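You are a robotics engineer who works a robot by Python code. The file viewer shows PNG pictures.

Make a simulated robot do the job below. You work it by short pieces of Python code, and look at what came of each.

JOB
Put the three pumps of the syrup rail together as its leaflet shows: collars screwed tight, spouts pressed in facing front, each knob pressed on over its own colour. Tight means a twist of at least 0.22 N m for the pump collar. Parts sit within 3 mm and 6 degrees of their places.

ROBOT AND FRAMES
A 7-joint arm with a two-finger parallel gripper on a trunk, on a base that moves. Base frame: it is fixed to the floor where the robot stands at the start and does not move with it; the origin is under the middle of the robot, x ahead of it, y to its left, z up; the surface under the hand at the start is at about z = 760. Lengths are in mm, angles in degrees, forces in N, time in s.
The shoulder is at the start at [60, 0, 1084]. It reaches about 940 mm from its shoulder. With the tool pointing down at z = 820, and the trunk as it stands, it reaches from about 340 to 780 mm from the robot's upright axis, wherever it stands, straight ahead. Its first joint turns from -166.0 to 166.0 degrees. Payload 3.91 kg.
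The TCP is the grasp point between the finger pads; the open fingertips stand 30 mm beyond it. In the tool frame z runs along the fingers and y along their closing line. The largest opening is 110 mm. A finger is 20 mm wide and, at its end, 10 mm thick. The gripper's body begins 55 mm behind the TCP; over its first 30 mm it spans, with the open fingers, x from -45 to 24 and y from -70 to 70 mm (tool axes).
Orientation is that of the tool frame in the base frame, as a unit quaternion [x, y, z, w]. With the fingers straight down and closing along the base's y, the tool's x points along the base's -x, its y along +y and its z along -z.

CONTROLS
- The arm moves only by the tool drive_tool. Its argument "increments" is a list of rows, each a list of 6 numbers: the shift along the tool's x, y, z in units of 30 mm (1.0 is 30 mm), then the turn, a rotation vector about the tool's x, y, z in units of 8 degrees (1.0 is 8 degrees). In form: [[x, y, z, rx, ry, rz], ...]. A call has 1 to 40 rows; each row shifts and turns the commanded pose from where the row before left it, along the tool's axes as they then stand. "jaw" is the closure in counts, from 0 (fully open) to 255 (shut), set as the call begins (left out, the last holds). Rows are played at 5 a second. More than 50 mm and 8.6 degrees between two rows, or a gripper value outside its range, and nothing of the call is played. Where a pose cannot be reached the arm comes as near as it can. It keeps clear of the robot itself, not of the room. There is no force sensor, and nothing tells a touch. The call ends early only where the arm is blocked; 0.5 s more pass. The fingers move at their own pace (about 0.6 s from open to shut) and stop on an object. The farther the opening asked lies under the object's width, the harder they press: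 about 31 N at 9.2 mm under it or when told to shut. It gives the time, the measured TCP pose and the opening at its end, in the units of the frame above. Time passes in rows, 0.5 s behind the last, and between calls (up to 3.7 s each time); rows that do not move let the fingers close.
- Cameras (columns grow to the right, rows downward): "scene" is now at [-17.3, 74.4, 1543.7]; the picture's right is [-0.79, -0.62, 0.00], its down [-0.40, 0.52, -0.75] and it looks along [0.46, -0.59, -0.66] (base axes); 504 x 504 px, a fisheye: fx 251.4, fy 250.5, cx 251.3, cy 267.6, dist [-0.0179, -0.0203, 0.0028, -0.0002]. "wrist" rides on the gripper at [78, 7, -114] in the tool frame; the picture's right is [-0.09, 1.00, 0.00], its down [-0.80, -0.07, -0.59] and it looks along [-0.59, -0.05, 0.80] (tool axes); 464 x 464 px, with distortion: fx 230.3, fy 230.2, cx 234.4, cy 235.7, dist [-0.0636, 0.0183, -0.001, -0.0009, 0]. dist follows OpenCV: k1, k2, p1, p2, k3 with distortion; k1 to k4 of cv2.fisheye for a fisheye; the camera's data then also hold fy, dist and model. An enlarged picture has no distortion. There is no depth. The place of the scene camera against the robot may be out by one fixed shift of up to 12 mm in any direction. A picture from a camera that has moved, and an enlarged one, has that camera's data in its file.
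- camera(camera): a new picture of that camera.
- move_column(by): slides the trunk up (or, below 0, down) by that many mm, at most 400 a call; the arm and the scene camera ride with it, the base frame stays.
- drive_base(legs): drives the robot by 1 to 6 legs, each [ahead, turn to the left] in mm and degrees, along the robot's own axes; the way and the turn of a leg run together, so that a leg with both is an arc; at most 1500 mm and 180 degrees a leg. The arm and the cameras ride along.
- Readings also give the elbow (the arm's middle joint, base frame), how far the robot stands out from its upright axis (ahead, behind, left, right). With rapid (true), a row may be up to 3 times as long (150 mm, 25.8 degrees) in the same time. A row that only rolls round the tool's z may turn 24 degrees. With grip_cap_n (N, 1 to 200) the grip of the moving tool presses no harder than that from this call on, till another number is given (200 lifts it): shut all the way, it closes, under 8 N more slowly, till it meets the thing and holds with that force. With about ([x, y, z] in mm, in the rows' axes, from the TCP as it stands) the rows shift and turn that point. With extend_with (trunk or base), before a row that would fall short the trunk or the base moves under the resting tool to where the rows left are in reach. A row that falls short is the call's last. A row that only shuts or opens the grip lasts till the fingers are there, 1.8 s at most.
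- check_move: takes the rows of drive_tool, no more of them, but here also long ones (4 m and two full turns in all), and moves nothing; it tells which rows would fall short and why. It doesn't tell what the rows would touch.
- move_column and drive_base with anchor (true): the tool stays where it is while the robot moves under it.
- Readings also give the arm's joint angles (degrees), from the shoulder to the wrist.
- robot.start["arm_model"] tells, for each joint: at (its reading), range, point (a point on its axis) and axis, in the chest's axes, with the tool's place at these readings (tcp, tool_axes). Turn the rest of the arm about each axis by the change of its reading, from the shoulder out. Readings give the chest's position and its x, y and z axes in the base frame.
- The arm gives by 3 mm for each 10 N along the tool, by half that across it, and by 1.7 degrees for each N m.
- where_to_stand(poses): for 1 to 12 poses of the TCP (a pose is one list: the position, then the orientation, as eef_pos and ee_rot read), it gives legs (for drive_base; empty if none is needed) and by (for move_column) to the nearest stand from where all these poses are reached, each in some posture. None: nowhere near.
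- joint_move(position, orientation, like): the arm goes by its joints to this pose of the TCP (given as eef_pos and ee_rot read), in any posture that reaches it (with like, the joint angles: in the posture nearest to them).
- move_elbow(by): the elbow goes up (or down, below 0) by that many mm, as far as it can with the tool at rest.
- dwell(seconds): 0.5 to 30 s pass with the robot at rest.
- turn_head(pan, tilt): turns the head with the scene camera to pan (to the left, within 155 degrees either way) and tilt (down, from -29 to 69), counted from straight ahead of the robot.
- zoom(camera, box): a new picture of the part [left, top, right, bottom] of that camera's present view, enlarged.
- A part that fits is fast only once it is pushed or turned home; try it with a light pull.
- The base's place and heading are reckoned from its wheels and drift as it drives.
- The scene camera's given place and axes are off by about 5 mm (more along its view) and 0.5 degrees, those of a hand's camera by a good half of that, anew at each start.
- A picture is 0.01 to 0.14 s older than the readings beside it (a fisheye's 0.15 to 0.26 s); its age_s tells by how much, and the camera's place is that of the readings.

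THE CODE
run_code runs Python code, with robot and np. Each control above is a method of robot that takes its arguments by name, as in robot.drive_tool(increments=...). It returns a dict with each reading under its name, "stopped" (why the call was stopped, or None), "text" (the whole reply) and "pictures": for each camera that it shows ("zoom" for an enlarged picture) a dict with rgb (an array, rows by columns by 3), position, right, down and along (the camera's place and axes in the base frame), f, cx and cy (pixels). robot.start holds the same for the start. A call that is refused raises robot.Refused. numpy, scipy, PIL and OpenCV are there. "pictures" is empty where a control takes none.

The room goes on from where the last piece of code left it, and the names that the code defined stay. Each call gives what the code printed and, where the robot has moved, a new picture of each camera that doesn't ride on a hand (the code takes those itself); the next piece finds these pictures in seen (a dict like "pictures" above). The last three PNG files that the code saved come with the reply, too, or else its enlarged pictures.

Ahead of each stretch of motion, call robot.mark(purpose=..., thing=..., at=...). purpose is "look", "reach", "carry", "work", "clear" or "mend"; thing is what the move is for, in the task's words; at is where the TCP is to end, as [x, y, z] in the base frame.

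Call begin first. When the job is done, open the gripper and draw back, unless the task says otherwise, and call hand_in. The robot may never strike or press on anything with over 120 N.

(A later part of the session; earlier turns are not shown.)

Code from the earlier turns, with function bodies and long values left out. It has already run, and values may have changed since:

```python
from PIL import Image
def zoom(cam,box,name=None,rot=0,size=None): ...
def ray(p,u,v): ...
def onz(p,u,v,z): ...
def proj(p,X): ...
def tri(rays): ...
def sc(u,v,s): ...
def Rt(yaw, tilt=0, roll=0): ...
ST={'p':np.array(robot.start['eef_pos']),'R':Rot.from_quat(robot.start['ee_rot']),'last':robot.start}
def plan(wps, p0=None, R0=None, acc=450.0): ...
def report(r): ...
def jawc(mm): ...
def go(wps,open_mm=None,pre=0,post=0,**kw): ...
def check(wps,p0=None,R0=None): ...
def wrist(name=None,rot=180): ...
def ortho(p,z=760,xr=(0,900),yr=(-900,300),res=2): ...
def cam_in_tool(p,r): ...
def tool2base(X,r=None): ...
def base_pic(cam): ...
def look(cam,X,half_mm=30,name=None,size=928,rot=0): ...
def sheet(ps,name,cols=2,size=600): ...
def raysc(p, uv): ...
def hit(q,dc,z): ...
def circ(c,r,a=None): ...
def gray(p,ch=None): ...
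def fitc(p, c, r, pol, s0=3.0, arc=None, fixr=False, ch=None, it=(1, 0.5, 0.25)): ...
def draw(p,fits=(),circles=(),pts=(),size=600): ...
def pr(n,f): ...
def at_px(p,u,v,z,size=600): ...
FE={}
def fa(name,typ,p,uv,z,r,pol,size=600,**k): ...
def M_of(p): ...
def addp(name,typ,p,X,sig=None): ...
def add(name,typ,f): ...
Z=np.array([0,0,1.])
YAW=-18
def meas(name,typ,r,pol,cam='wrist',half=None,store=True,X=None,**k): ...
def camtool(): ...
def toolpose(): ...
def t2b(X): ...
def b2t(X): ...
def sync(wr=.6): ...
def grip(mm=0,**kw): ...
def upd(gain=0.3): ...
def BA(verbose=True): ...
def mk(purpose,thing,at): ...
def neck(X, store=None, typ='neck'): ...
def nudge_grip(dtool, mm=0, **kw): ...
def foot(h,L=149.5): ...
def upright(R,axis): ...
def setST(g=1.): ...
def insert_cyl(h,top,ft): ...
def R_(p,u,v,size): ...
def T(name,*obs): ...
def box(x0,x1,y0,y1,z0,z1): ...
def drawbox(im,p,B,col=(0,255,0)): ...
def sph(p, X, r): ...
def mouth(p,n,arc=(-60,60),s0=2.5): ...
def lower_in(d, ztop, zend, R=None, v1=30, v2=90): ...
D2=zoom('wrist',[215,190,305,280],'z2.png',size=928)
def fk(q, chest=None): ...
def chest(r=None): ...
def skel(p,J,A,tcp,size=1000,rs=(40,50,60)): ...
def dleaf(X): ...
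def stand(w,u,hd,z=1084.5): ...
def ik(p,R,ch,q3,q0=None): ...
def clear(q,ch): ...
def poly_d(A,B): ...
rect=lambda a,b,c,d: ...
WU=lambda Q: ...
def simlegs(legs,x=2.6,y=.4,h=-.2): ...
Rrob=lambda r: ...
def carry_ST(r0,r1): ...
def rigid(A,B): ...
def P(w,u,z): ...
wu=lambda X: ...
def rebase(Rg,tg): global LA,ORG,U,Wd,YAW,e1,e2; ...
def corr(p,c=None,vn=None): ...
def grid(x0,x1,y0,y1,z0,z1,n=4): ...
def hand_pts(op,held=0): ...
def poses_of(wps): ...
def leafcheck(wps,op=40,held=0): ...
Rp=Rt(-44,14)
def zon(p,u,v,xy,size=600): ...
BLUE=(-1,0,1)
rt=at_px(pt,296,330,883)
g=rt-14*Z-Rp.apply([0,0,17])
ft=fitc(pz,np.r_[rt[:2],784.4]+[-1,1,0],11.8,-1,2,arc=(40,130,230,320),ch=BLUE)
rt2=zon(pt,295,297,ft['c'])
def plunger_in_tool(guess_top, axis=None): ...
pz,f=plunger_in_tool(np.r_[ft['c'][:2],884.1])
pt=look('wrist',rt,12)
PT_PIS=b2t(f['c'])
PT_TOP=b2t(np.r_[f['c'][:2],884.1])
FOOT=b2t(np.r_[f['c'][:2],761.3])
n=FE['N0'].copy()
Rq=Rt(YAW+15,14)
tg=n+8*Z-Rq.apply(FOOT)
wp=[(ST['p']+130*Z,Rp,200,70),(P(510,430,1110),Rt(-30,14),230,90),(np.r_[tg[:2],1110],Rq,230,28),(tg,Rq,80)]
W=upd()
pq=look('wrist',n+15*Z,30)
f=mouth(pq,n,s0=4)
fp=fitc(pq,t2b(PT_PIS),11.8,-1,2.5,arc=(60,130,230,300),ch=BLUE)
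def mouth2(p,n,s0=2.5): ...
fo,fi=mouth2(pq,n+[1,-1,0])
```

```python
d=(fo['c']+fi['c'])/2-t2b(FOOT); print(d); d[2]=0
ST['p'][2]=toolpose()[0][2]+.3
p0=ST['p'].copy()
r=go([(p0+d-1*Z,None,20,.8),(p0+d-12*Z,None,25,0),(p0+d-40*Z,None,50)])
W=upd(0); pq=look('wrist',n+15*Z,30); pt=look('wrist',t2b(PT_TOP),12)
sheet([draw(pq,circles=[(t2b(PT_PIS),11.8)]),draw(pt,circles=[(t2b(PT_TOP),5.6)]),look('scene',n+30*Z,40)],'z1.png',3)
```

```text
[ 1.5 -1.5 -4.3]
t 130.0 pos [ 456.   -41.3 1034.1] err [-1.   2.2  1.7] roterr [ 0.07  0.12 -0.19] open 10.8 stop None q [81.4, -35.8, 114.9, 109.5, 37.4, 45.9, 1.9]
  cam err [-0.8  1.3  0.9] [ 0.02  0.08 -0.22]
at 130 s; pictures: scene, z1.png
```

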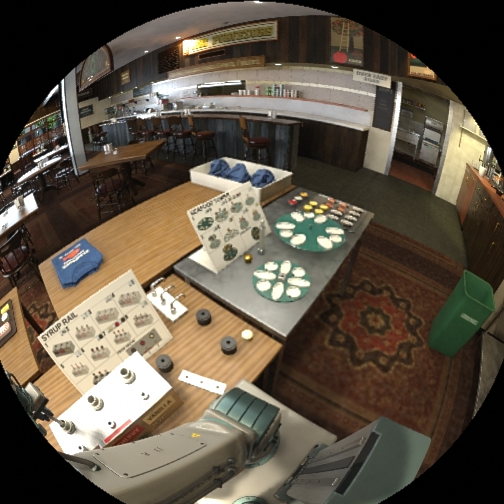

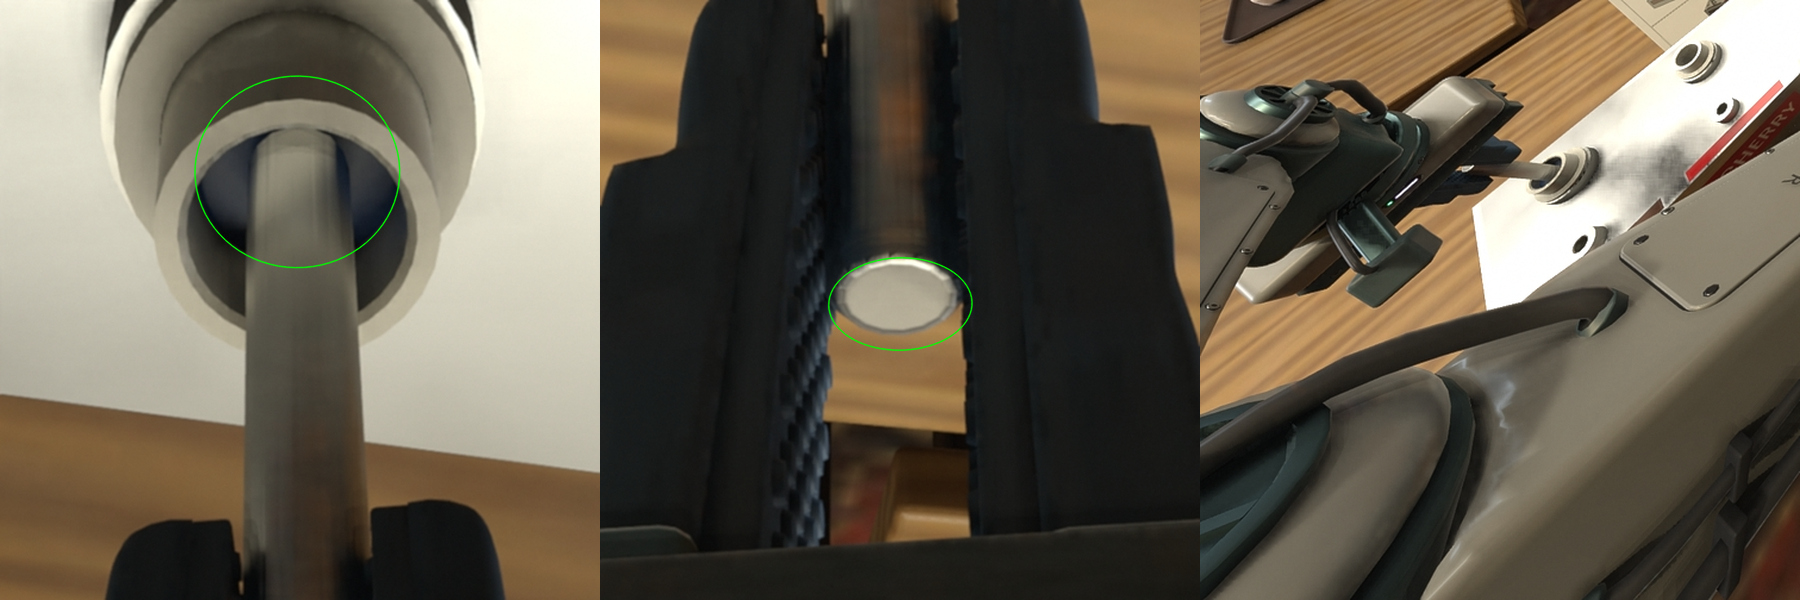

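```python
r=grip(34); W=upd()
pt=look('wrist',n+65*Z,35); ps=look('scene',n+50*Z,40)
sheet([draw(pt,circles=[(np.r_[fo['c'][:2],z],5.6) for z in (1010,1020,1030)],size=800),ps],'z1.png',2,800)
```

```text
t 130.6 pos [ 457.1  -42.4 1033. ] err [0.1 1.1 0.6] roterr [ 0.07  0.12 -0.19] open 34.1 stop None q [81.6, -35.9, 115.0, 109.4, 37.5, 45.9, 1.7]
  cam err [1.  1.4 0.8] [ 0.05  0.14 -0.08]
at 131 s; pictures: scene, z1.png
```

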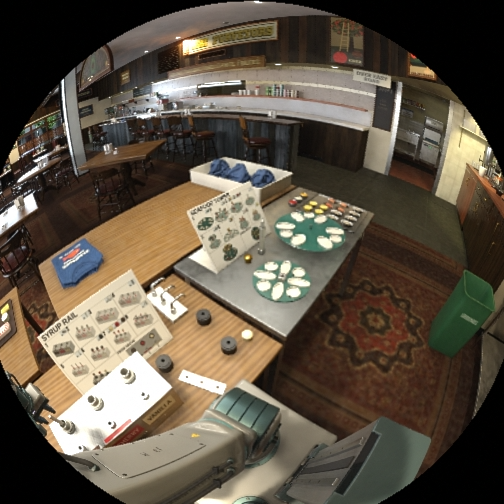

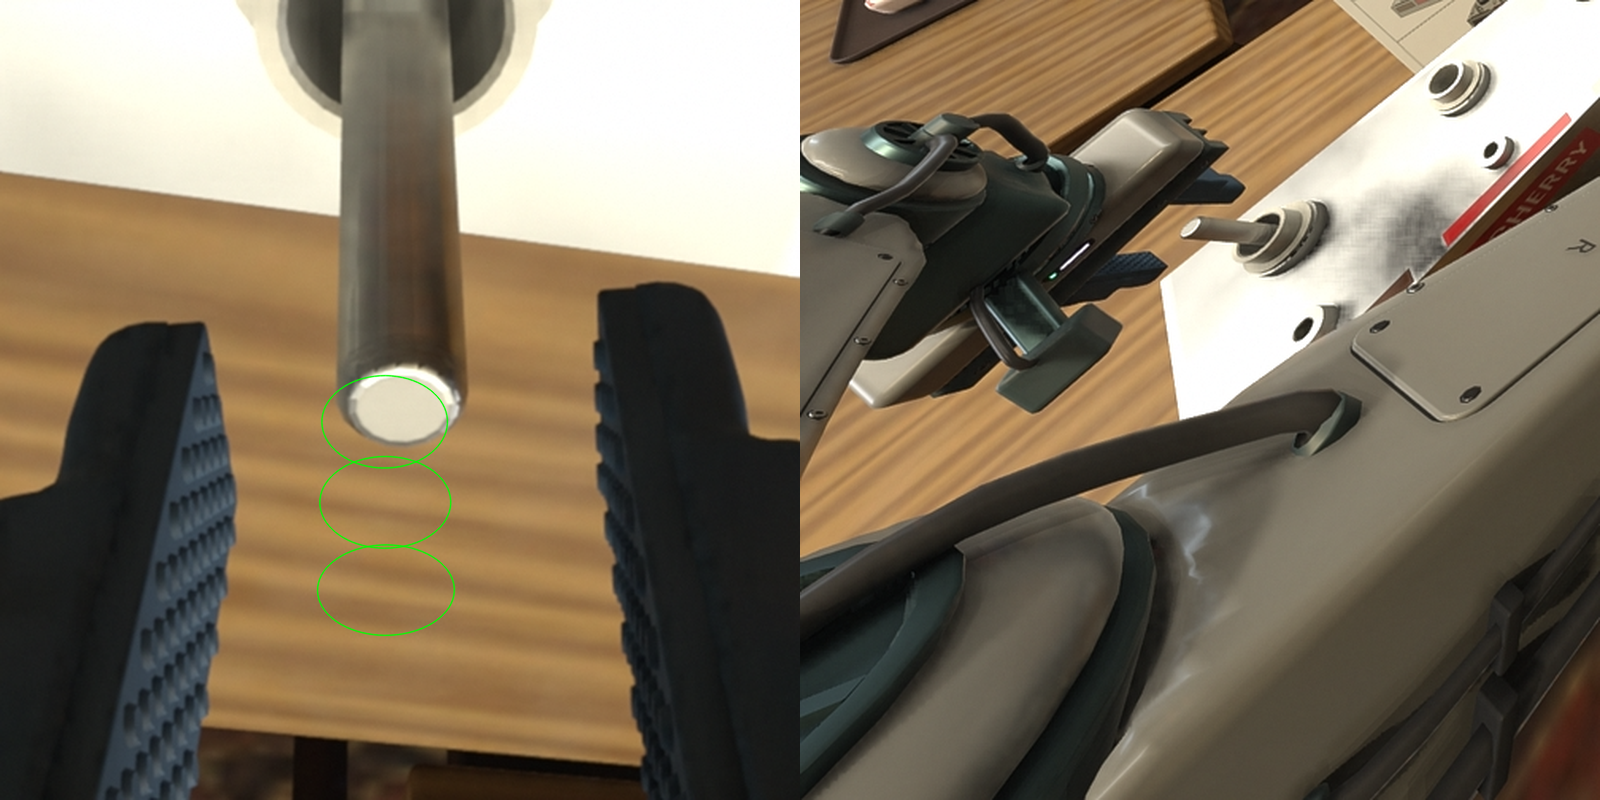

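```python
R0=T('rod0',(pt,404,408,800),(ps,392,228,800)); print(R0-n)
FE['p1']=at_px(D2,470,378,784.4,928); FE['p2']=at_px(D2,420,538,784.4,928); print(wu(FE['p1']),wu(FE['p2']), wu(zon(D2,510,670,FE['p1'],928)))
ch=chest()
for k in('p1','p2'):
    g=np.r_[FE[k][:2],888]
    for yaw in (-108,-85,72):
        for q3 in (0,30,60):
            q,e=ik(g,Rt(yaw),ch,q3); print(k,yaw,q3,q,round(e,1),clear(q,ch),'hand',round(dleaf(Rt(yaw).apply(hand_pts(28))+g).min()))
```

```text
rod0 [ 460.   -42.5 1009.3] [1. 1.] wu [ 452.8 -105.5 1009.3]
[ 0.4  0.1 63.6]
[798.8 307.6 784.4] [793.6 375.2 784.4] [799.3 307.5 882.6]
p1 -108 0 [ 3.4 66.4  0.  47.7  0.  65.9 85.7] 0.0 [ 57.1  62.8  44.6  77.9 234.6] hand 46
p1 -108 30 [ 14.6  69.2  30.   47.7 -30.1  68.9  97.9] 0.0 [ 54.2  62.8  44.6  77.9 228.9] hand 46
p1 -108 60 [ 23.1  77.3  60.   47.7 -59.9  77.7 107. ] 0.0 [ 44.2  62.8  44.6  77.9 210. ] hand 46
p1 -85 0 [ 3.4 66.4  0.  47.7  0.  65.9 62.7] 0.0 [ 57.1  62.8  44.6  40.6 234.6] hand 38
p1 -85 30 [ 14.6  69.2  30.   47.7 -30.1  68.9  74.9] 0.0 [ 54.2  62.8  44.6  40.6 228.9] hand 38
p1 -85 60 [ 23.1  77.3  60.   47.7 -59.9  77.7  84. ] 0.0 [ 44.2  62.8  44.6  40.6 209.9] hand 38
p1 72 0 [  3.4  66.4   0.   47.7   0.   65.9 -94.3] 0.0 [ 57.1  62.8  44.6  69.  234.6] hand 45
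p1 72 30 [ 14.6  69.2  30.   47.7 -30.1  68.9 -82.1] 0.0 [ 54.2  62.8  44.6  69.  228.9] hand 45
p1 72 60 [ 23.1  77.3  60.   47.7 -59.9  77.7 -73. ] 0.0 [ 44.2  62.8  44.6  69.  210. ] hand 45
p2 -108 0 [ 9.  67.1  0.  46.2  0.  66.7 80.1] 0.0 [ 55.   60.1  41.2  74.6 233.3] hand 43
p2 -108 30 [ 19.8  69.9  30.   46.2 -30.   69.6  91.9] 0.0 [ 52.2  60.1  41.2  74.6 232.1] hand 43
p2 -108 60 [ 28.   77.7  60.   46.2 -59.8  78.1 100.8] 0.0 [ 42.4  60.1  41.2  74.6 218.5] hand 43
p2 -85 0 [ 9.  67.1  0.  46.2  0.  66.7 57.1] 0.0 [ 55.   60.1  41.2  37.3 233.3] hand 35
p2 -85 30 [ 19.8  69.9  30.   46.2 -30.   69.6  68.9] 0.0 [ 52.2  60.1  41.2  37.3 232.1] hand 35
p2 -85 60 [ 28.   77.7  60.   46.2 -59.8  78.2  77.8] 0.0 [ 42.4  60.1  41.2  37.3 218.5] hand 35
p2 72 0 [  9.   67.1   0.   46.2   0.   66.7 -99.9] 0.0 [ 55.   60.1  41.2  81.8 233.3] hand 42
p2 72 30 [ 19.8  69.9  30.   46.2 -30.   69.6 -88.1] 0.0 [ 52.2  60.1  41.2  81.8 232.1] hand 42
p2 72 60 [ 28.   77.7  60.   46.2 -59.8  78.1 -79.2] 0.0 [ 42.4  60.1  41.2  81.8 218.5] hand 42
at 131 s; pictures: none, as the robot has not moved
```

```python
Rb=Rt(-102)
g=np.r_[FE['p2'][:2],888]; mk('reach','plunger',g)
wp=[(ST['p']+55*Z,None,150,25),(P(480,330,1060),Rt(-50,5),230,100),(P(640,530,1000),Rt(-85),230,70),(P(785,490,950),Rb,180)]
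assert leafcheck(wp,30)>25; check(wp)
r=go(wp,open_mm=30); W=upd(); Image.fromarray(W['rgb']).resize((928,928),Image.LANCZOS).save('w.png')
q=np.array(r['joint angles']); print(clear(q,chest()),wu(np.array(r['elbow'])))
q2,e=ik(g,Rb,chest(),q[2],q); print(q2,e,clear(q2,chest()))
```

```text
hand to leaflet 48 at [750.1 499.6 962. ] rows 23
23 would fall short: row 18, 19, 20, 21, 22 (row 18: joint 1 at its end (1 is at the shoulder); short by 20.0 mm and 3.0 degrees; another posture of the arm reaches the last pose; with extend_with the robot looks for a place from which the rows are in reach)
t 135.1 pos [ 443.1 -679.2 1005.3] err [-146.5   32.7   55.3] roterr [-0.45 -0.36 19.06] open 29.8 stop None q [163.9, -73.9, 90.6, 82.2, 74.4, 91.1, -2.1]
  cam err [-143.3   32.5   55. ] [-0.57 -0.45 19.2 ]
[169.4 174.  100.1 122.2 230.8] [ 464.1  196.4 1188.3]
[162.6 -84.   90.6  55.1  86.1  90.5  45.4] 55.88487555638454 [ 74.1  86.8  25.2  52.6 188.5]
at 135 s; pictures: scene, w.png
```

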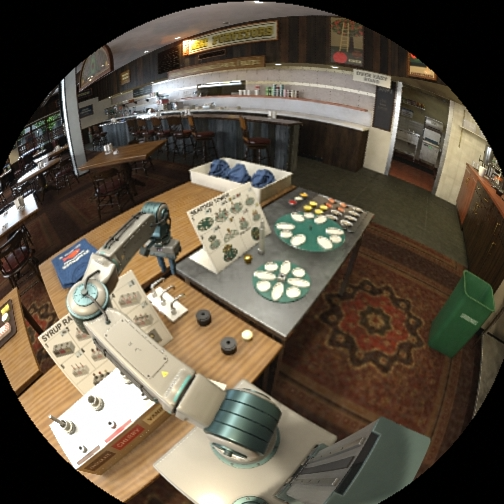

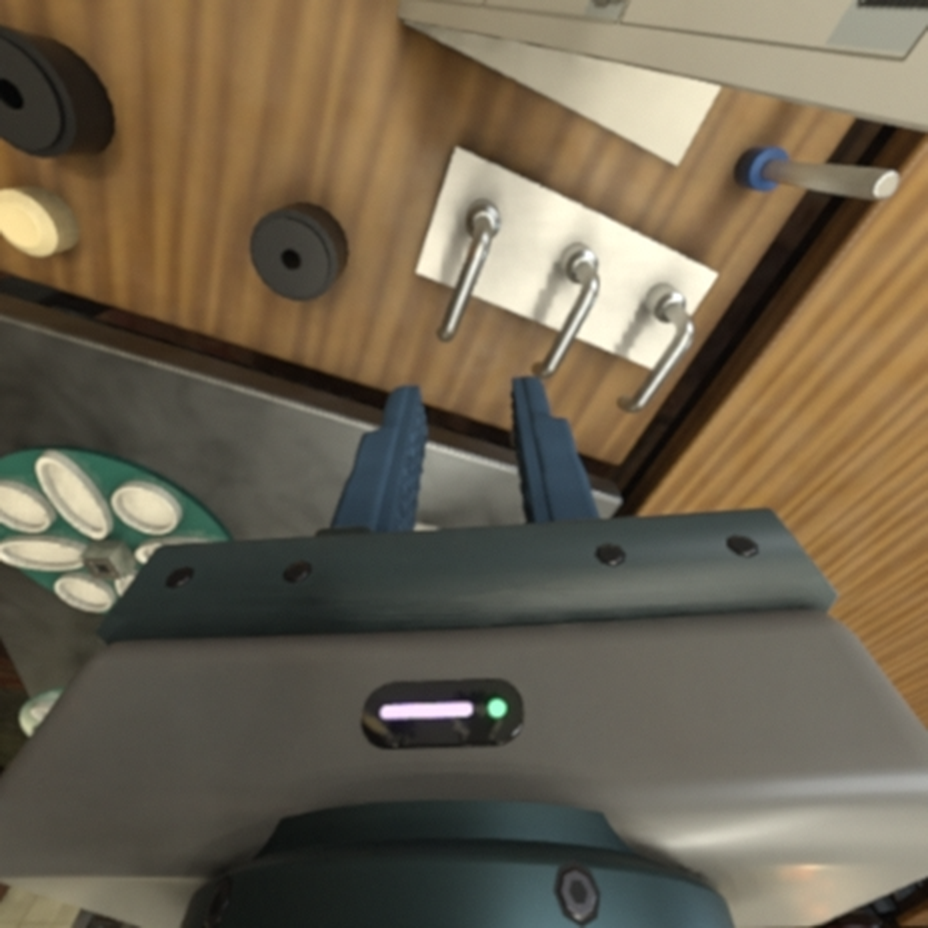

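```python
ST['p']=.5*(toolpose()[0]+np.array(ST['last']['eef_pos'])); ST['R']=toolpose()[1]
G4={'p2':look('wrist',FE['p2']+45*Z,60),'sp1':look('wrist',P(635,495,815),50),'sp2':look('wrist',P(706,495,815),50),'sp3':look('wrist',P(776,495,815),50)}
def ok(wps):
    r=check(wps); assert 'every row is in reach' in r['text']
wp=[(P(420,430,1130),Rt(-70),200)]
ok(wp); assert leafcheck(wp,30)>25
mk('mend','arm posture',wp[0][0])
r=go(wp); W=upd(); print(r['text'])
```

```text
9 every row is in reach
hand to leaflet 76 at [ 632.6  502.7 1007.7] rows 9
t 137.3 pos [ 261.5 -539.8 1128.9] err [-0.1  1.1 -1.1] roterr [-0.15  0.38 -0.21] open 29.8 stop None q [138.2, -55.7, 68.3, 118.5, 49.9, 89.8, -32.2]
  cam err [-0.3  2.3 -0.7] [-0.12  0.29 -0.22]
time: 137.3
eef_pos: [261.5, -539.8, 1128.9]
ee_rot: [0.575, 0.818, -0.003, -0.002]
opening: 29.8
joint angles: [138.2, -55.7, 68.3, 118.5, 49.9, 89.8, -32.2]
elbow: [310.6, -190.0, 1312.9]
joints allow a turn about the tool's z of: [220.0, -260.0]
trunk travel left (down, up): [-529.0, 81.0]
robot x, y, heading: [-44.8, -258.5, -19.0]
stands out: [438.0, 252.0, 258.0, 258.0]
chest position: [-42.2, -258.5, 1083.5]
chest axes: [[0.9462, -0.3237, -0.0001], [0.3237, 0.9462, -0.0001], [0.0002, 0.0001, 1.0]]
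head pan, tilt: [-52.0, 41.0]
at 137 s; pictures: scene, 328_zoom.png, 329_zoom.png, 330_zoom.png
```

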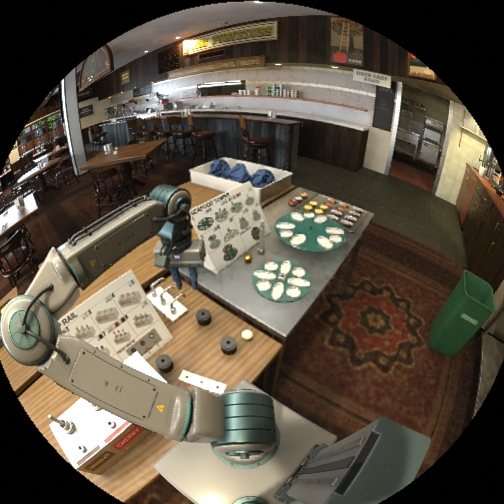

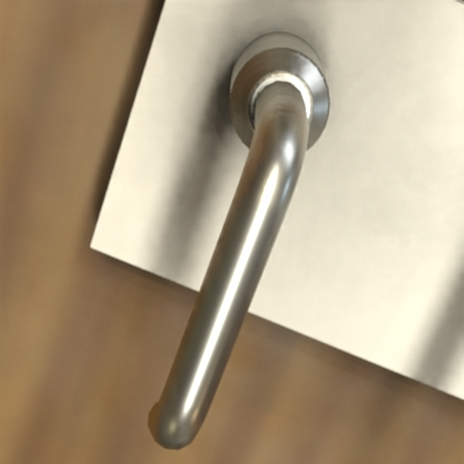

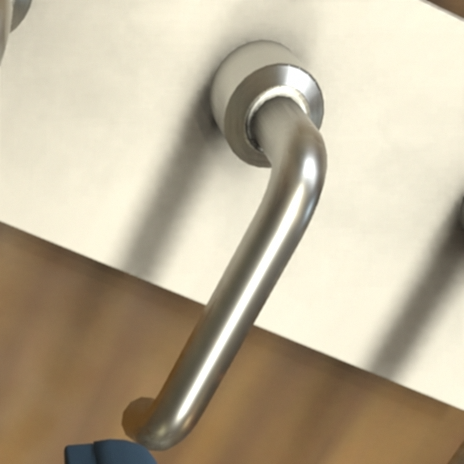

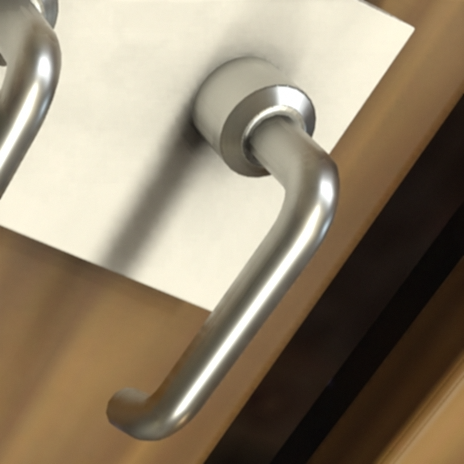

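```python
qa=np.array(ST['last']['joint angles']); ch=chest()
for tgt,yaw in ((P(540,500,1110),-80),(P(470,470,1130),-75),(P(420,430,1130),-70)):
  for q3 in (0,25,45):
    qb,e=ik(tgt,Rt(yaw),ch,q3); dev=[];zs=[];dl=[]
    a=ST['p']; 
    for s in np.linspace(0,1,21):
        J,A,t,M=fk(qa+(qb-qa)*s,ch); k=np.clip((t-a)@(tgt-a)/max((tgt-a)@(tgt-a),1),0,1); dev.append(np.linalg.norm(t-a-k*(tgt-a))); zs.append(t[2]); dl.append(dleaf(hand_pts(30)@M.T+t).min())
    print(wu(tgt),q3,qb,round(e,1),'dev',round(max(dev)),'z',round(min(zs)),round(max(zs)),'leaf',round(min(dl)))
```

```text
[ 540.  500. 1110.] 0 [28.4 20.1  0.  94.7  0.  65.2 32.7] 0.0 dev 159 z 1110 1288 leaf 169
[ 540.  500. 1110.] 25 [47.6 21.6 25.  94.7 -9.8 65.9 41. ] 0.0 dev 133 z 1110 1262 leaf 169
[ 540.  500. 1110.] 45 [ 61.8  25.7  45.   94.7 -19.3  67.7  48.9] 0.0 dev 110 z 1110 1239 leaf 169
[ 470.  470. 1130.] 0 [ 29.4   8.4   0.  107.6   0.   64.1  26.7] 0.0 dev 142 z 1128 1265 leaf 222
[ 470.  470. 1130.] 25 [ 51.9   9.1  25.  107.6  -4.3  64.2  30.8] 0.0 dev 112 z 1128 1238 leaf 222
[ 470.  470. 1130.] 45 [ 69.1  11.3  45.  107.6  -8.8  64.7  35.2] 0.0 dev 88 z 1128 1214 leaf 222
[ 420.  430. 1130.] 0 [ 27.9  -0.7   0.  118.4   0.   62.3  23.2] 0.0 dev 131 z 1128 1244 leaf 256
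[ 420.  430. 1130.] 25 [ 53.1  -0.8  25.  118.3   0.4  62.3  22.8] 0.0 dev 100 z 1128 1216 leaf 256
[ 420.  430. 1130.] 45 [ 73.4  -1.   45.  118.3   0.8  62.3  22.4] 0.0 dev 73 z 1128 1191 leaf 256
at 137 s; pictures: none, as the robot has not moved
```

```python
tgt=P(540,500,1110); Rj=Rt(-80); qb,e=ik(tgt,Rj,ch,0)
r=robot.joint_move(position=[float(x) for x in tgt],orientation=[float(x) for x in Rj.as_quat()],like=[float(x) for x in qb])
ST['p'],ST['R']=tgt,Rj; report(r); W=upd(.7); print(r['text'])
g=np.r_[FE['p2'][:2],888]; mk('reach','plunger',g)
wp=[(P(700,530,1010),Rt(-95),220,70),(P(790,480,950),Rb,180)]
assert leafcheck(wp,30)>25; ok(wp)
assert r['joint angles'][1]>0
r=go(wp); W=upd(); Image.fromarray(W['rgb']).resize((928,928),Image.LANCZOS).save('w.png')
q=np.array(r['joint angles']); print(clear(q,chest()),wu(np.array(r['elbow'])))
q2,e=ik(g,Rb,chest(),q[2],q); print(q2,e,clear(q2,chest()))
```

```text
t 141.9 pos [ 353.1 -645.2 1109.9] err [-0.6 -0.3 -0.1] roterr [ 0.    0.   -0.02] open 29.8 stop None q [29.0, 20.3, 0.9, 94.5, -0.3, 65.2, 33.1]
  cam err [-0.4  1.2  0.6] [-0.01 -0.01  0.02]
time: 141.9
eef_pos: [353.1, -645.2, 1109.9]
ee_rot: [0.643, 0.766, 0.0, 0.0]
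opening: 29.8
joint angles: [29.0, 20.3, 0.9, 94.5, -0.3, 65.2, 33.1]
elbow: [131.3, -402.9, 1427.7]
trunk travel left (down, up): [-529.0, 81.0]
robot x, y, heading: [-44.8, -258.5, -19.0]
stands out: [562.0, 252.0, 258.0, 290.0]
chest position: [-43.1, -257.8, 1084.9]
chest axes: [[0.9462, -0.3236, 0.0], [0.3236, 0.9462, 0.0001], [0.0, -0.0001, 1.0]]
head pan, tilt: [-52.0, 41.0]
hand to leaflet 60 at [762.2 495.4 968.5] rows 10
10 every row is in reach
t 144.4 pos [ 597.3 -706.1  949.3] err [-0.2 -2.1 -0.7] roterr [-0.07  0.09  0.07] open 29.8 stop None q [16.6, 71.7, -3.6, 26.8, 3.4, 81.6, 64.9]
  cam err [ 0.8 -1.  -0.1] [-0.02  0.07 -0.02]
[111.1 126.3  75.7  72.2 221.1] [ 456.3  367.4 1168. ]
[ 7.7 67.4 -3.6 45.9  3.6 66.8 72.6] 4.217059572524794e-13 [ 55.   60.1  41.2  64.3 232.3]
at 144 s; pictures: scene, w.png
```

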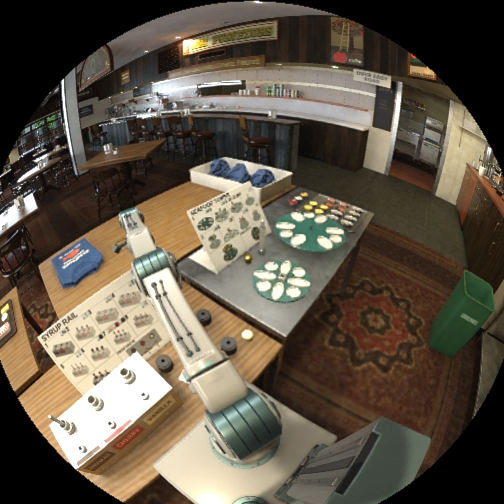

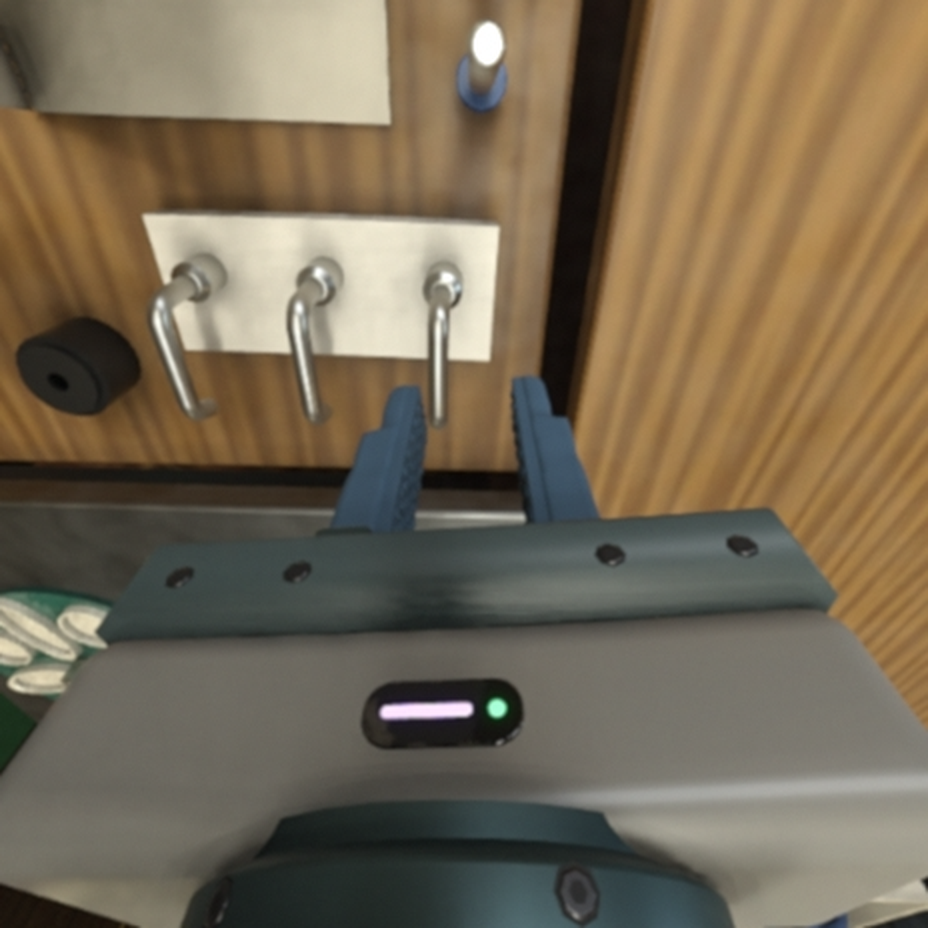

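```python
G5={'p2':look('wrist',np.r_[FE['p2'][:2],850],25),'sp1':look('wrist',P(635,495,815),50),'sp2':look('wrist',P(706,495,815),50),'sp3':look('wrist',P(776,495,815),50)}
top=np.r_[FE['p2'][:2],883]
sheet([draw(G4['p2'],circles=[(top,5),(FE['p2'],11.8)]),draw(G5['p2'],circles=[(top,5),(FE['p2'],11.8)])],'z1.png')
sheet([G5[k] for k in('sp1','sp2','sp3')],'z2.png',3)
```

```text
at 144 s; pictures: z1.png, z2.png
```

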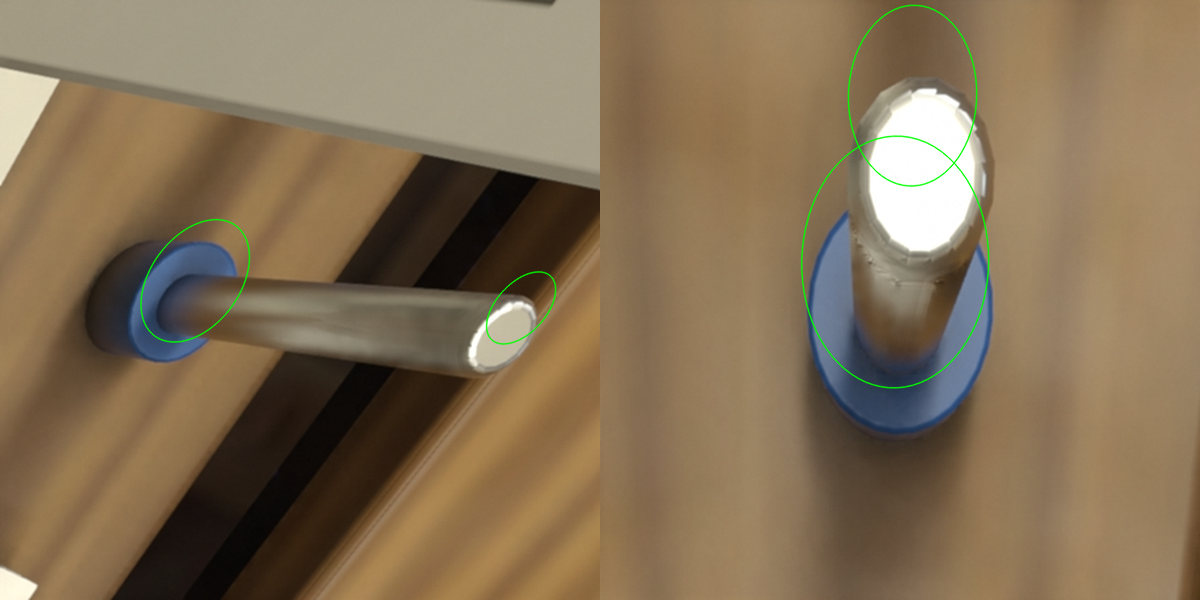

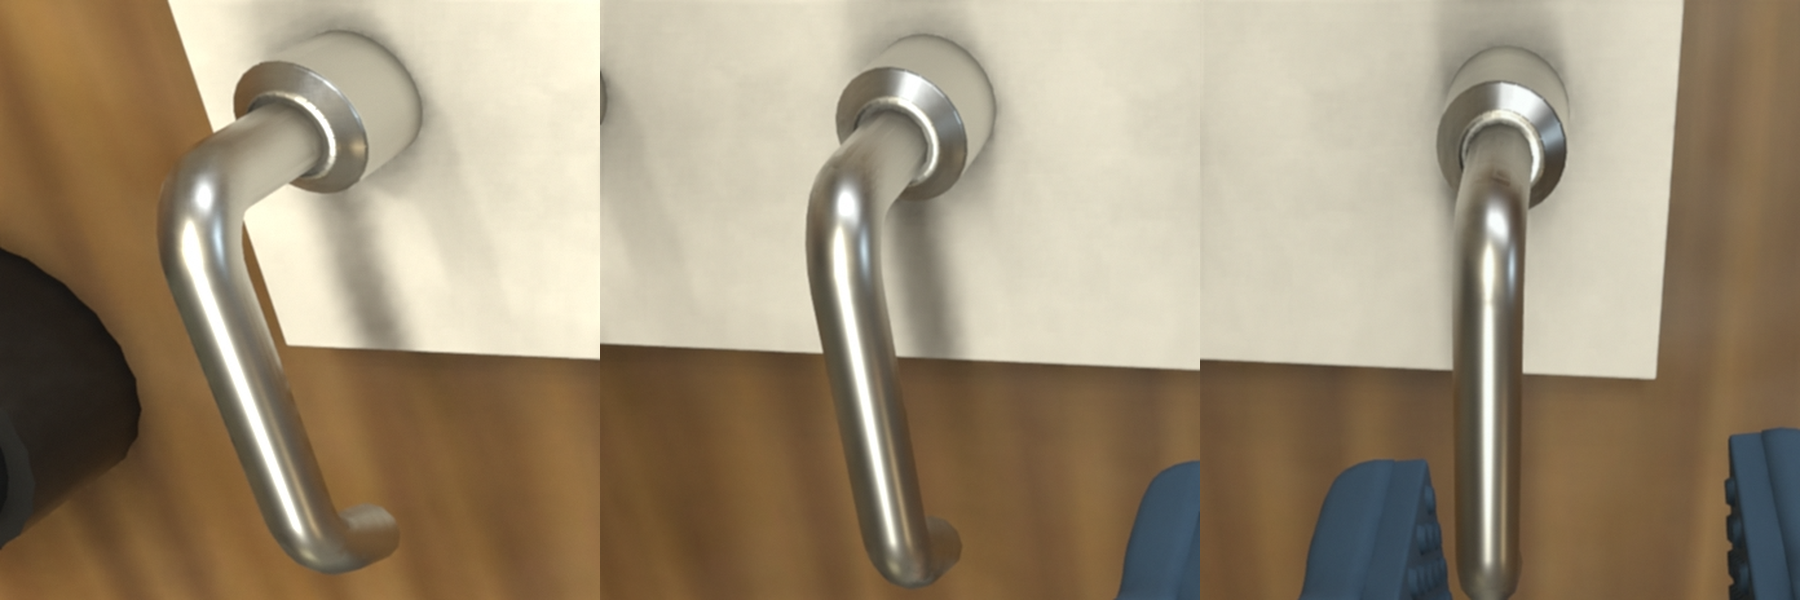

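```python
rt=T('rodtop',(G4['p2'],502,337,600),(G5['p2'],323,172,600)); T('pis',(G4['p2'],183,301,600),(G5['p2'],300,310,600))
rt=at_px(G5['p2'],323,172,883); print(wu(rt))
g=rt+4*Z
wp=[(g+48*Z,Rb,130,20),(g,Rb,60)]
assert leafcheck(wp,30)>25; ok(wp)
r=go(wp); W=upd(); Image.fromarray(W['rgb']).resize((928,928),Image.LANCZOS).save('w.png')
pt=look('wrist',rt,12); pz=look('wrist',np.r_[rt[:2],775],20)
ft=fitc(pz,np.r_[rt[:2],784.4],11.8,-1,2.5,arc=(40,130,230,320),ch=BLUE); pr('ptop',ft); print(b2t(np.r_[ft['c'][:2],883]),b2t(ft['c']))
G6=look('wrist',FE['p1']+50*Z,60)
sheet([draw(pt,circles=[(np.r_[ft['c'][:2],883],5)]),draw(pz,[ft]),G6],'z1.png',3)
```

```text
rodtop [ 633.3 -609.8  882.6] [0.1 0.1] wu [794.7 379.3 882.6]
pis [ 633.2 -609.6  783.4] [0.2 0.2] wu [794.5 379.1 783.4]
[794.7 379.4 883. ]
hand to leaflet 27 at [793.4 409.5 939.4] rows 9
9 every row is in reach
t 146.5 pos [ 631.6 -609.9  885.7] err [-1.7  0.  -1.3] roterr [0.   0.   0.07] open 29.8 stop None q [8.0, 67.9, -3.9, 45.1, 3.9, 67.2, 72.1]
  cam err [-0.1 -0.8 -0.5] [ 0.01 -0.03  0.08]
ptop [ 632.83 -610.35  784.4 ] r 11.89 rms 0.04 n 36
[ 0.3 -0.4  3.5] [  0.3  -0.5 102.1]
at 147 s; pictures: scene, w.png, z1.png
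```

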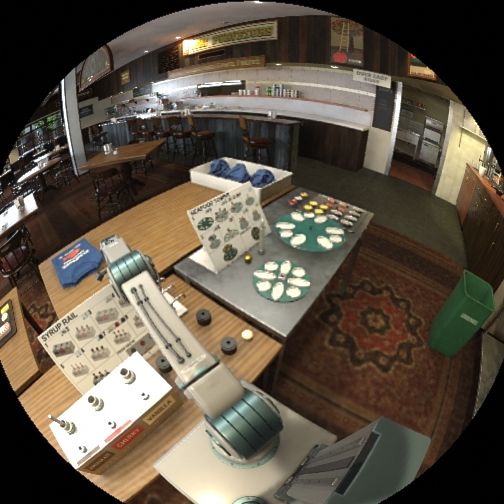

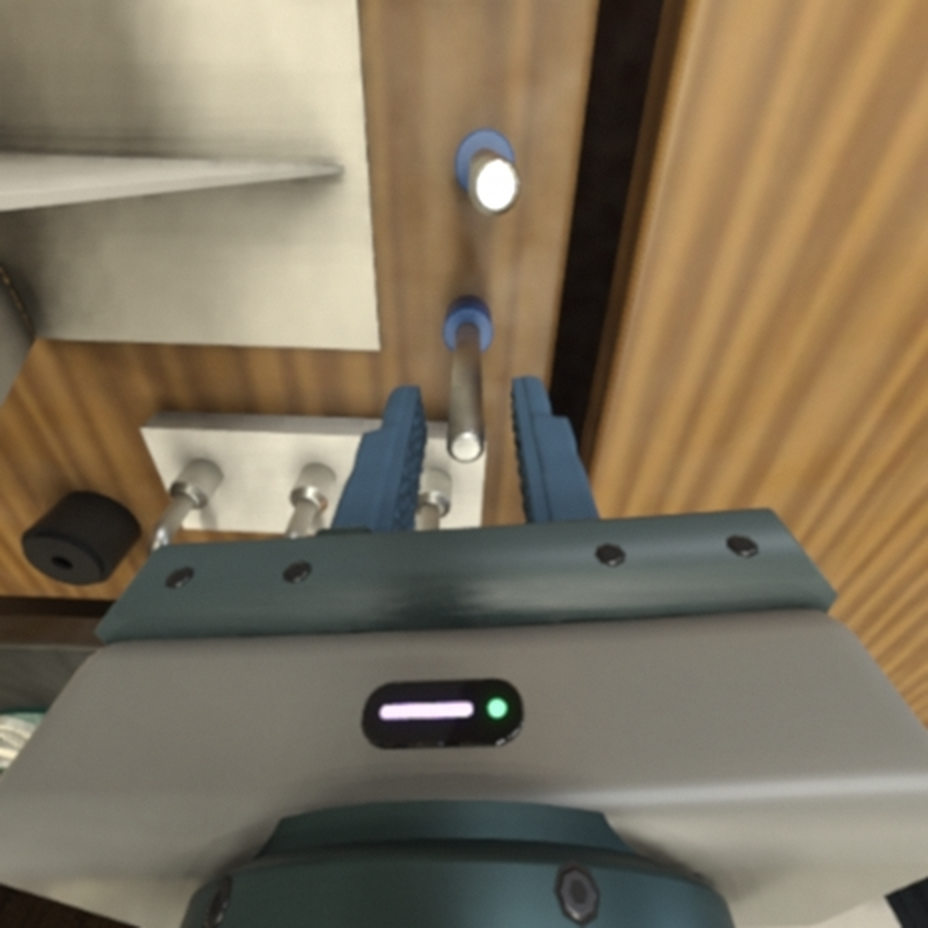

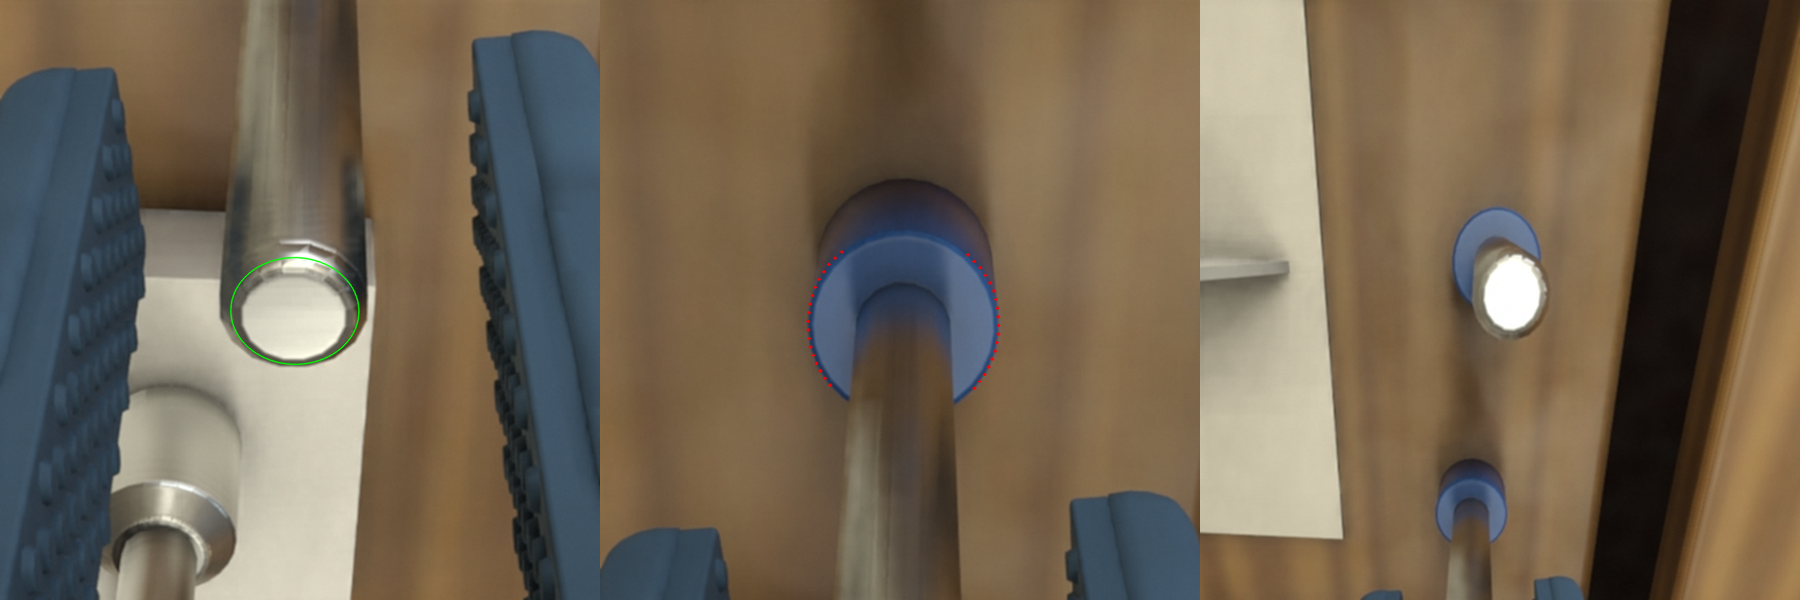

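```python
FE['p1top']=at_px(G6,312,291,883); print(wu(FE['p1top']))
def take_plunger(xy,nud):
    global PT_PIS,PT_TOP,FOOT
    r=nudge_grip(nud,mm=0); W=upd()
    pz=look('wrist',np.r_[xy[:2],775],20); f=fitc(pz,np.r_[xy[:2],784.0],11.85,-1,2.5,arc=(40,130,230,320),ch=BLUE); pr('ptop',f)
    PT_PIS=b2t(f['c']); PT_TOP=b2t(np.r_[f['c'][:2],883]); FOOT=b2t(np.r_[f['c'][:2],761.3]); print(PT_TOP,PT_PIS,FOOT)
def plunger_hover(n):
    W=upd(); Image.fromarray(W['rgb']).resize((928,928),Image.LANCZOS).save('w.png')
    pq=look('wrist',n+15*Z,30); fo,fi=mouth2(pq,n,3)
    fp=fitc(pq,t2b(PT_PIS),11.85,-1,2.5,arc=(50,130,230,310),ch=BLUE); pr('ptop',fp); dp=b2t(fp['c'])-PT_PIS; print('piston shift',dp)
    foot=t2b(FOOT+dp*1.25); d=(fo['c']+fi['c'])/2-foot; print('d',d,'mouth-FE',fo['c']-n)
    Image.fromarray(draw(pq,[fo,fi,fp],circles=[(foot+Z,11.8)],size=800)).save('z1.png'); return d
take_plunger(ft['c'],[0.2,-.3,0])
n=FE['N1'].copy(); n[2]=945.7; Rq=Rt(YAW)
tg=n+7*Z-Rq.apply(FOOT); mk('carry','plunger',tg-60*Z)
wp=[(np.r_[ST['p'][:2],1000],Rb,160,45),(P(700,500,1020),Rt(-90),200,60),(P(530,400,1085),Rt(-55),230,70),(P(510,130,1100),Rt(-25),230,50),(tg+22*Z,Rq,200,15),(tg,Rq,70)]
assert leafcheck(wp,12,126)>25; ok(wp)
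r=go(wp); d=plunger_hover(n)
```

```text
[799.6 310.6 883. ]
t 147.3 pos [ 631.6 -609.8  885.7] err [-1.2 -0.  -1. ] roterr [-0.07  0.09  0.05] open 11.0 stop None q [8.0, 67.9, -3.9, 45.0, 3.9, 67.2, 72.2]
  cam err [ 0.4 -0.9 -0.2] [0.   0.   0.06]
ptop [ 632.8  -610.64  784.  ] r 11.91 rms 0.04 n 36
[-0.1 -0.3  3.5] [ -0.1  -0.3 102.5] [ -0.1  -0.3 125.2]
hand to leaflet 24 at [791.4 383.  971.9] rows 23
Traceback (most recent call last):
  File "code83", line 17, in <module>
    assert leafcheck(wp,12,126)>25; ok(wp)
           ^^^^^^^^^^^^^^^^^^^^^^^
AssertionError
at 147 s; pictures: scene, 354_zoom.png
```

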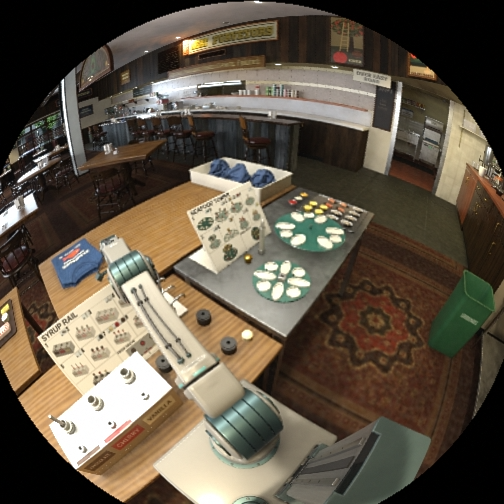

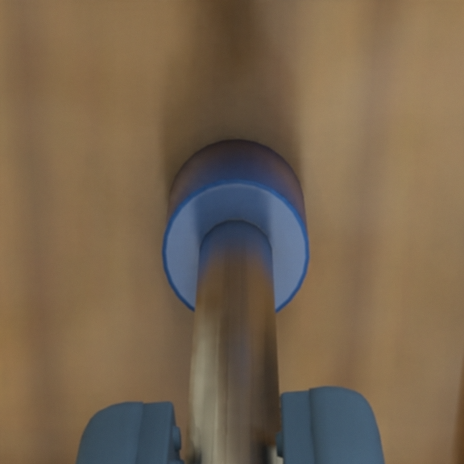

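```python
wp[0]=(P(800,395,1005),Rb,160,35)
wp=[(ST['p']+20*Z,Rb,100,8)]+wp
assert leafcheck(wp,12,126)>22; ok(wp)
r=go(wp); d=plunger_hover(n)
```

```text
hand to leaflet 28 at [795.  382.  921.4] rows 23
23 every row is in reach
t 152.3 pos [ 420.  -167.5 1078.5] err [0.3 3.  0.6] roterr [-0.23  0.04 -0.1 ] open 11.0 stop None q [-11.8, 12.1, 25.1, 113.3, -6.2, 55.9, 39.4]
  cam err [ 0.1  2.9 -0.4] [-0.11  0.1  -0.12]
outer [ 419.56 -171.08  945.7 ] r 16.00 rms 0.03 n 20
chamfer [ 419.36 -171.04  945.7 ] r 13.20 rms 0.06 n 24
ptop [ 419.54 -167.85  975.04] r 11.86 rms 0.05 n 31
piston shift [ 0.   0.2 -0. ]
d [-0.1 -3.2 -6.6] mouth-FE [-0.1 -0.3  0. ]
at 152 s; pictures: scene, w.png, z1.png
```

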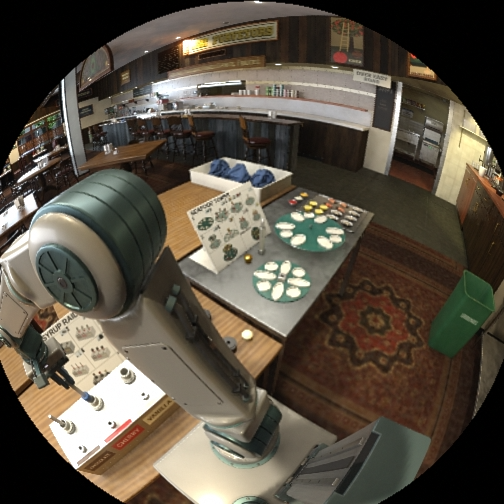

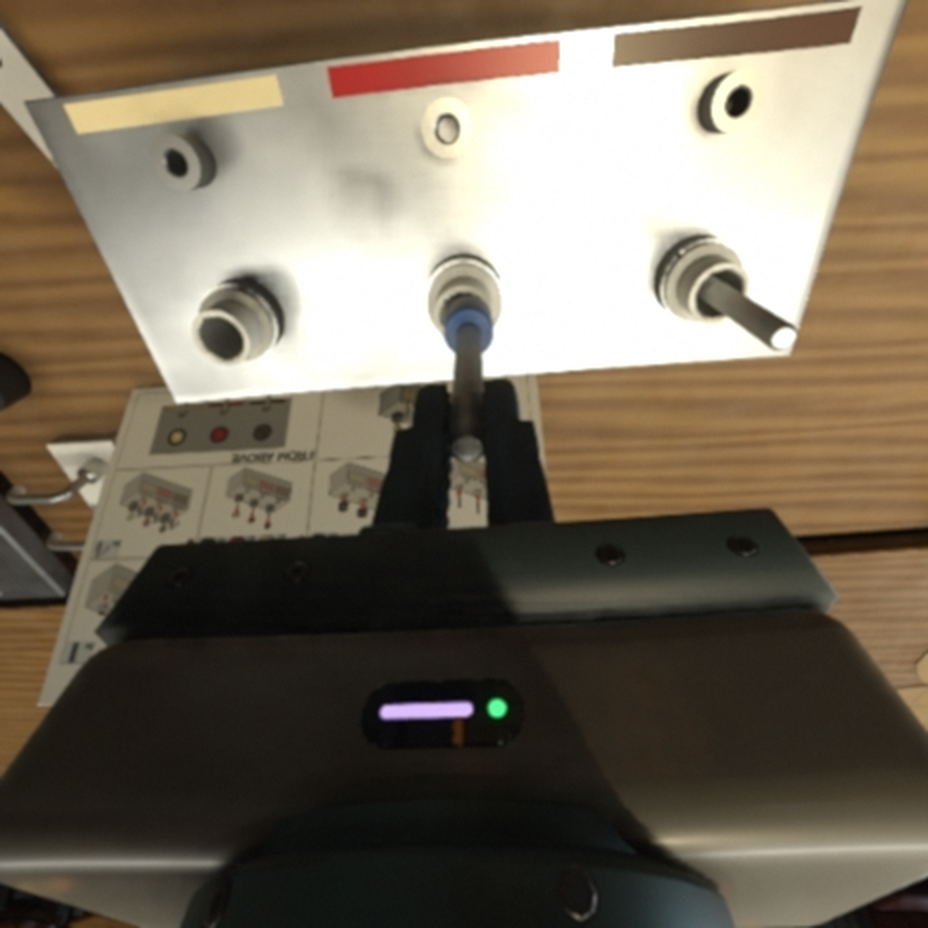

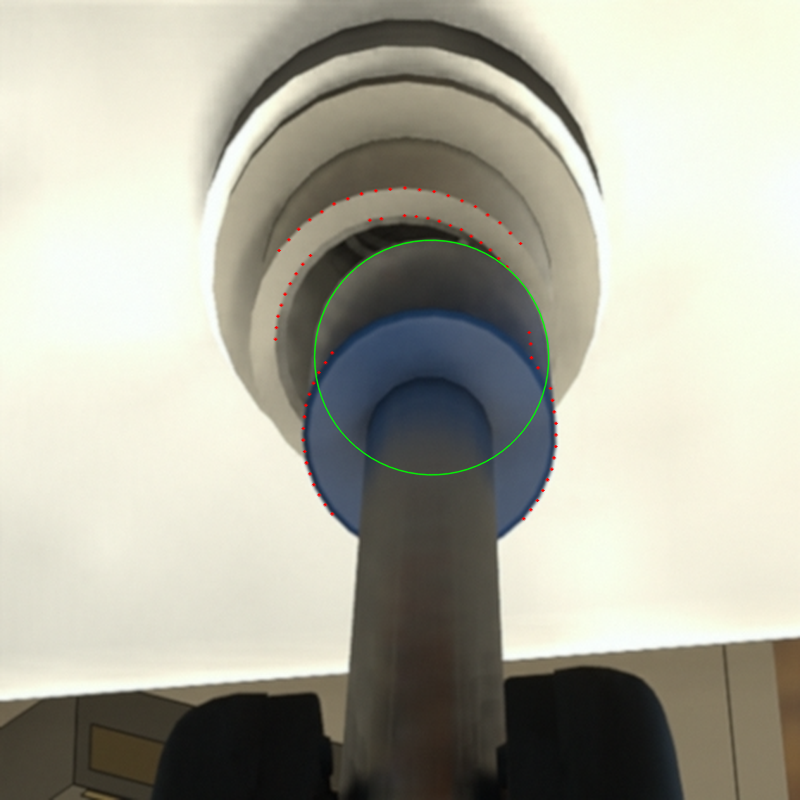

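```python
def plunger_down(d,n):
    gap=-d[2]; dd=np.r_[d[:2],0]; p0=ST['p'].copy()
    r=go([(p0+dd-(gap-3.5)*Z,None,20,.8),(p0+dd-(gap+7)*Z,None,25,0),(p0+dd-(gap+56)*Z,None,60)])
    W=upd(0); pq=look('wrist',n+15*Z,30); pt=look('wrist',t2b(PT_TOP),12)
    sheet([draw(pq),draw(pt,circles=[(t2b(PT_TOP),5)])],'z1.png',2,500); return r
r=plunger_down(d,n)
```

```text
t 154.1 pos [ 419.7 -172.5 1015.3] err [0.  0.3 0. ] roterr [ 0.2   0.19 -0.07] open 11.0 stop None q [-10.8, 18.0, 26.1, 117.8, -10.5, 46.7, 42.4]
  cam err [1.7 0.2 0.9] [0.03 0.07 0.03]
at 154 s; pictures: scene, z1.png
```

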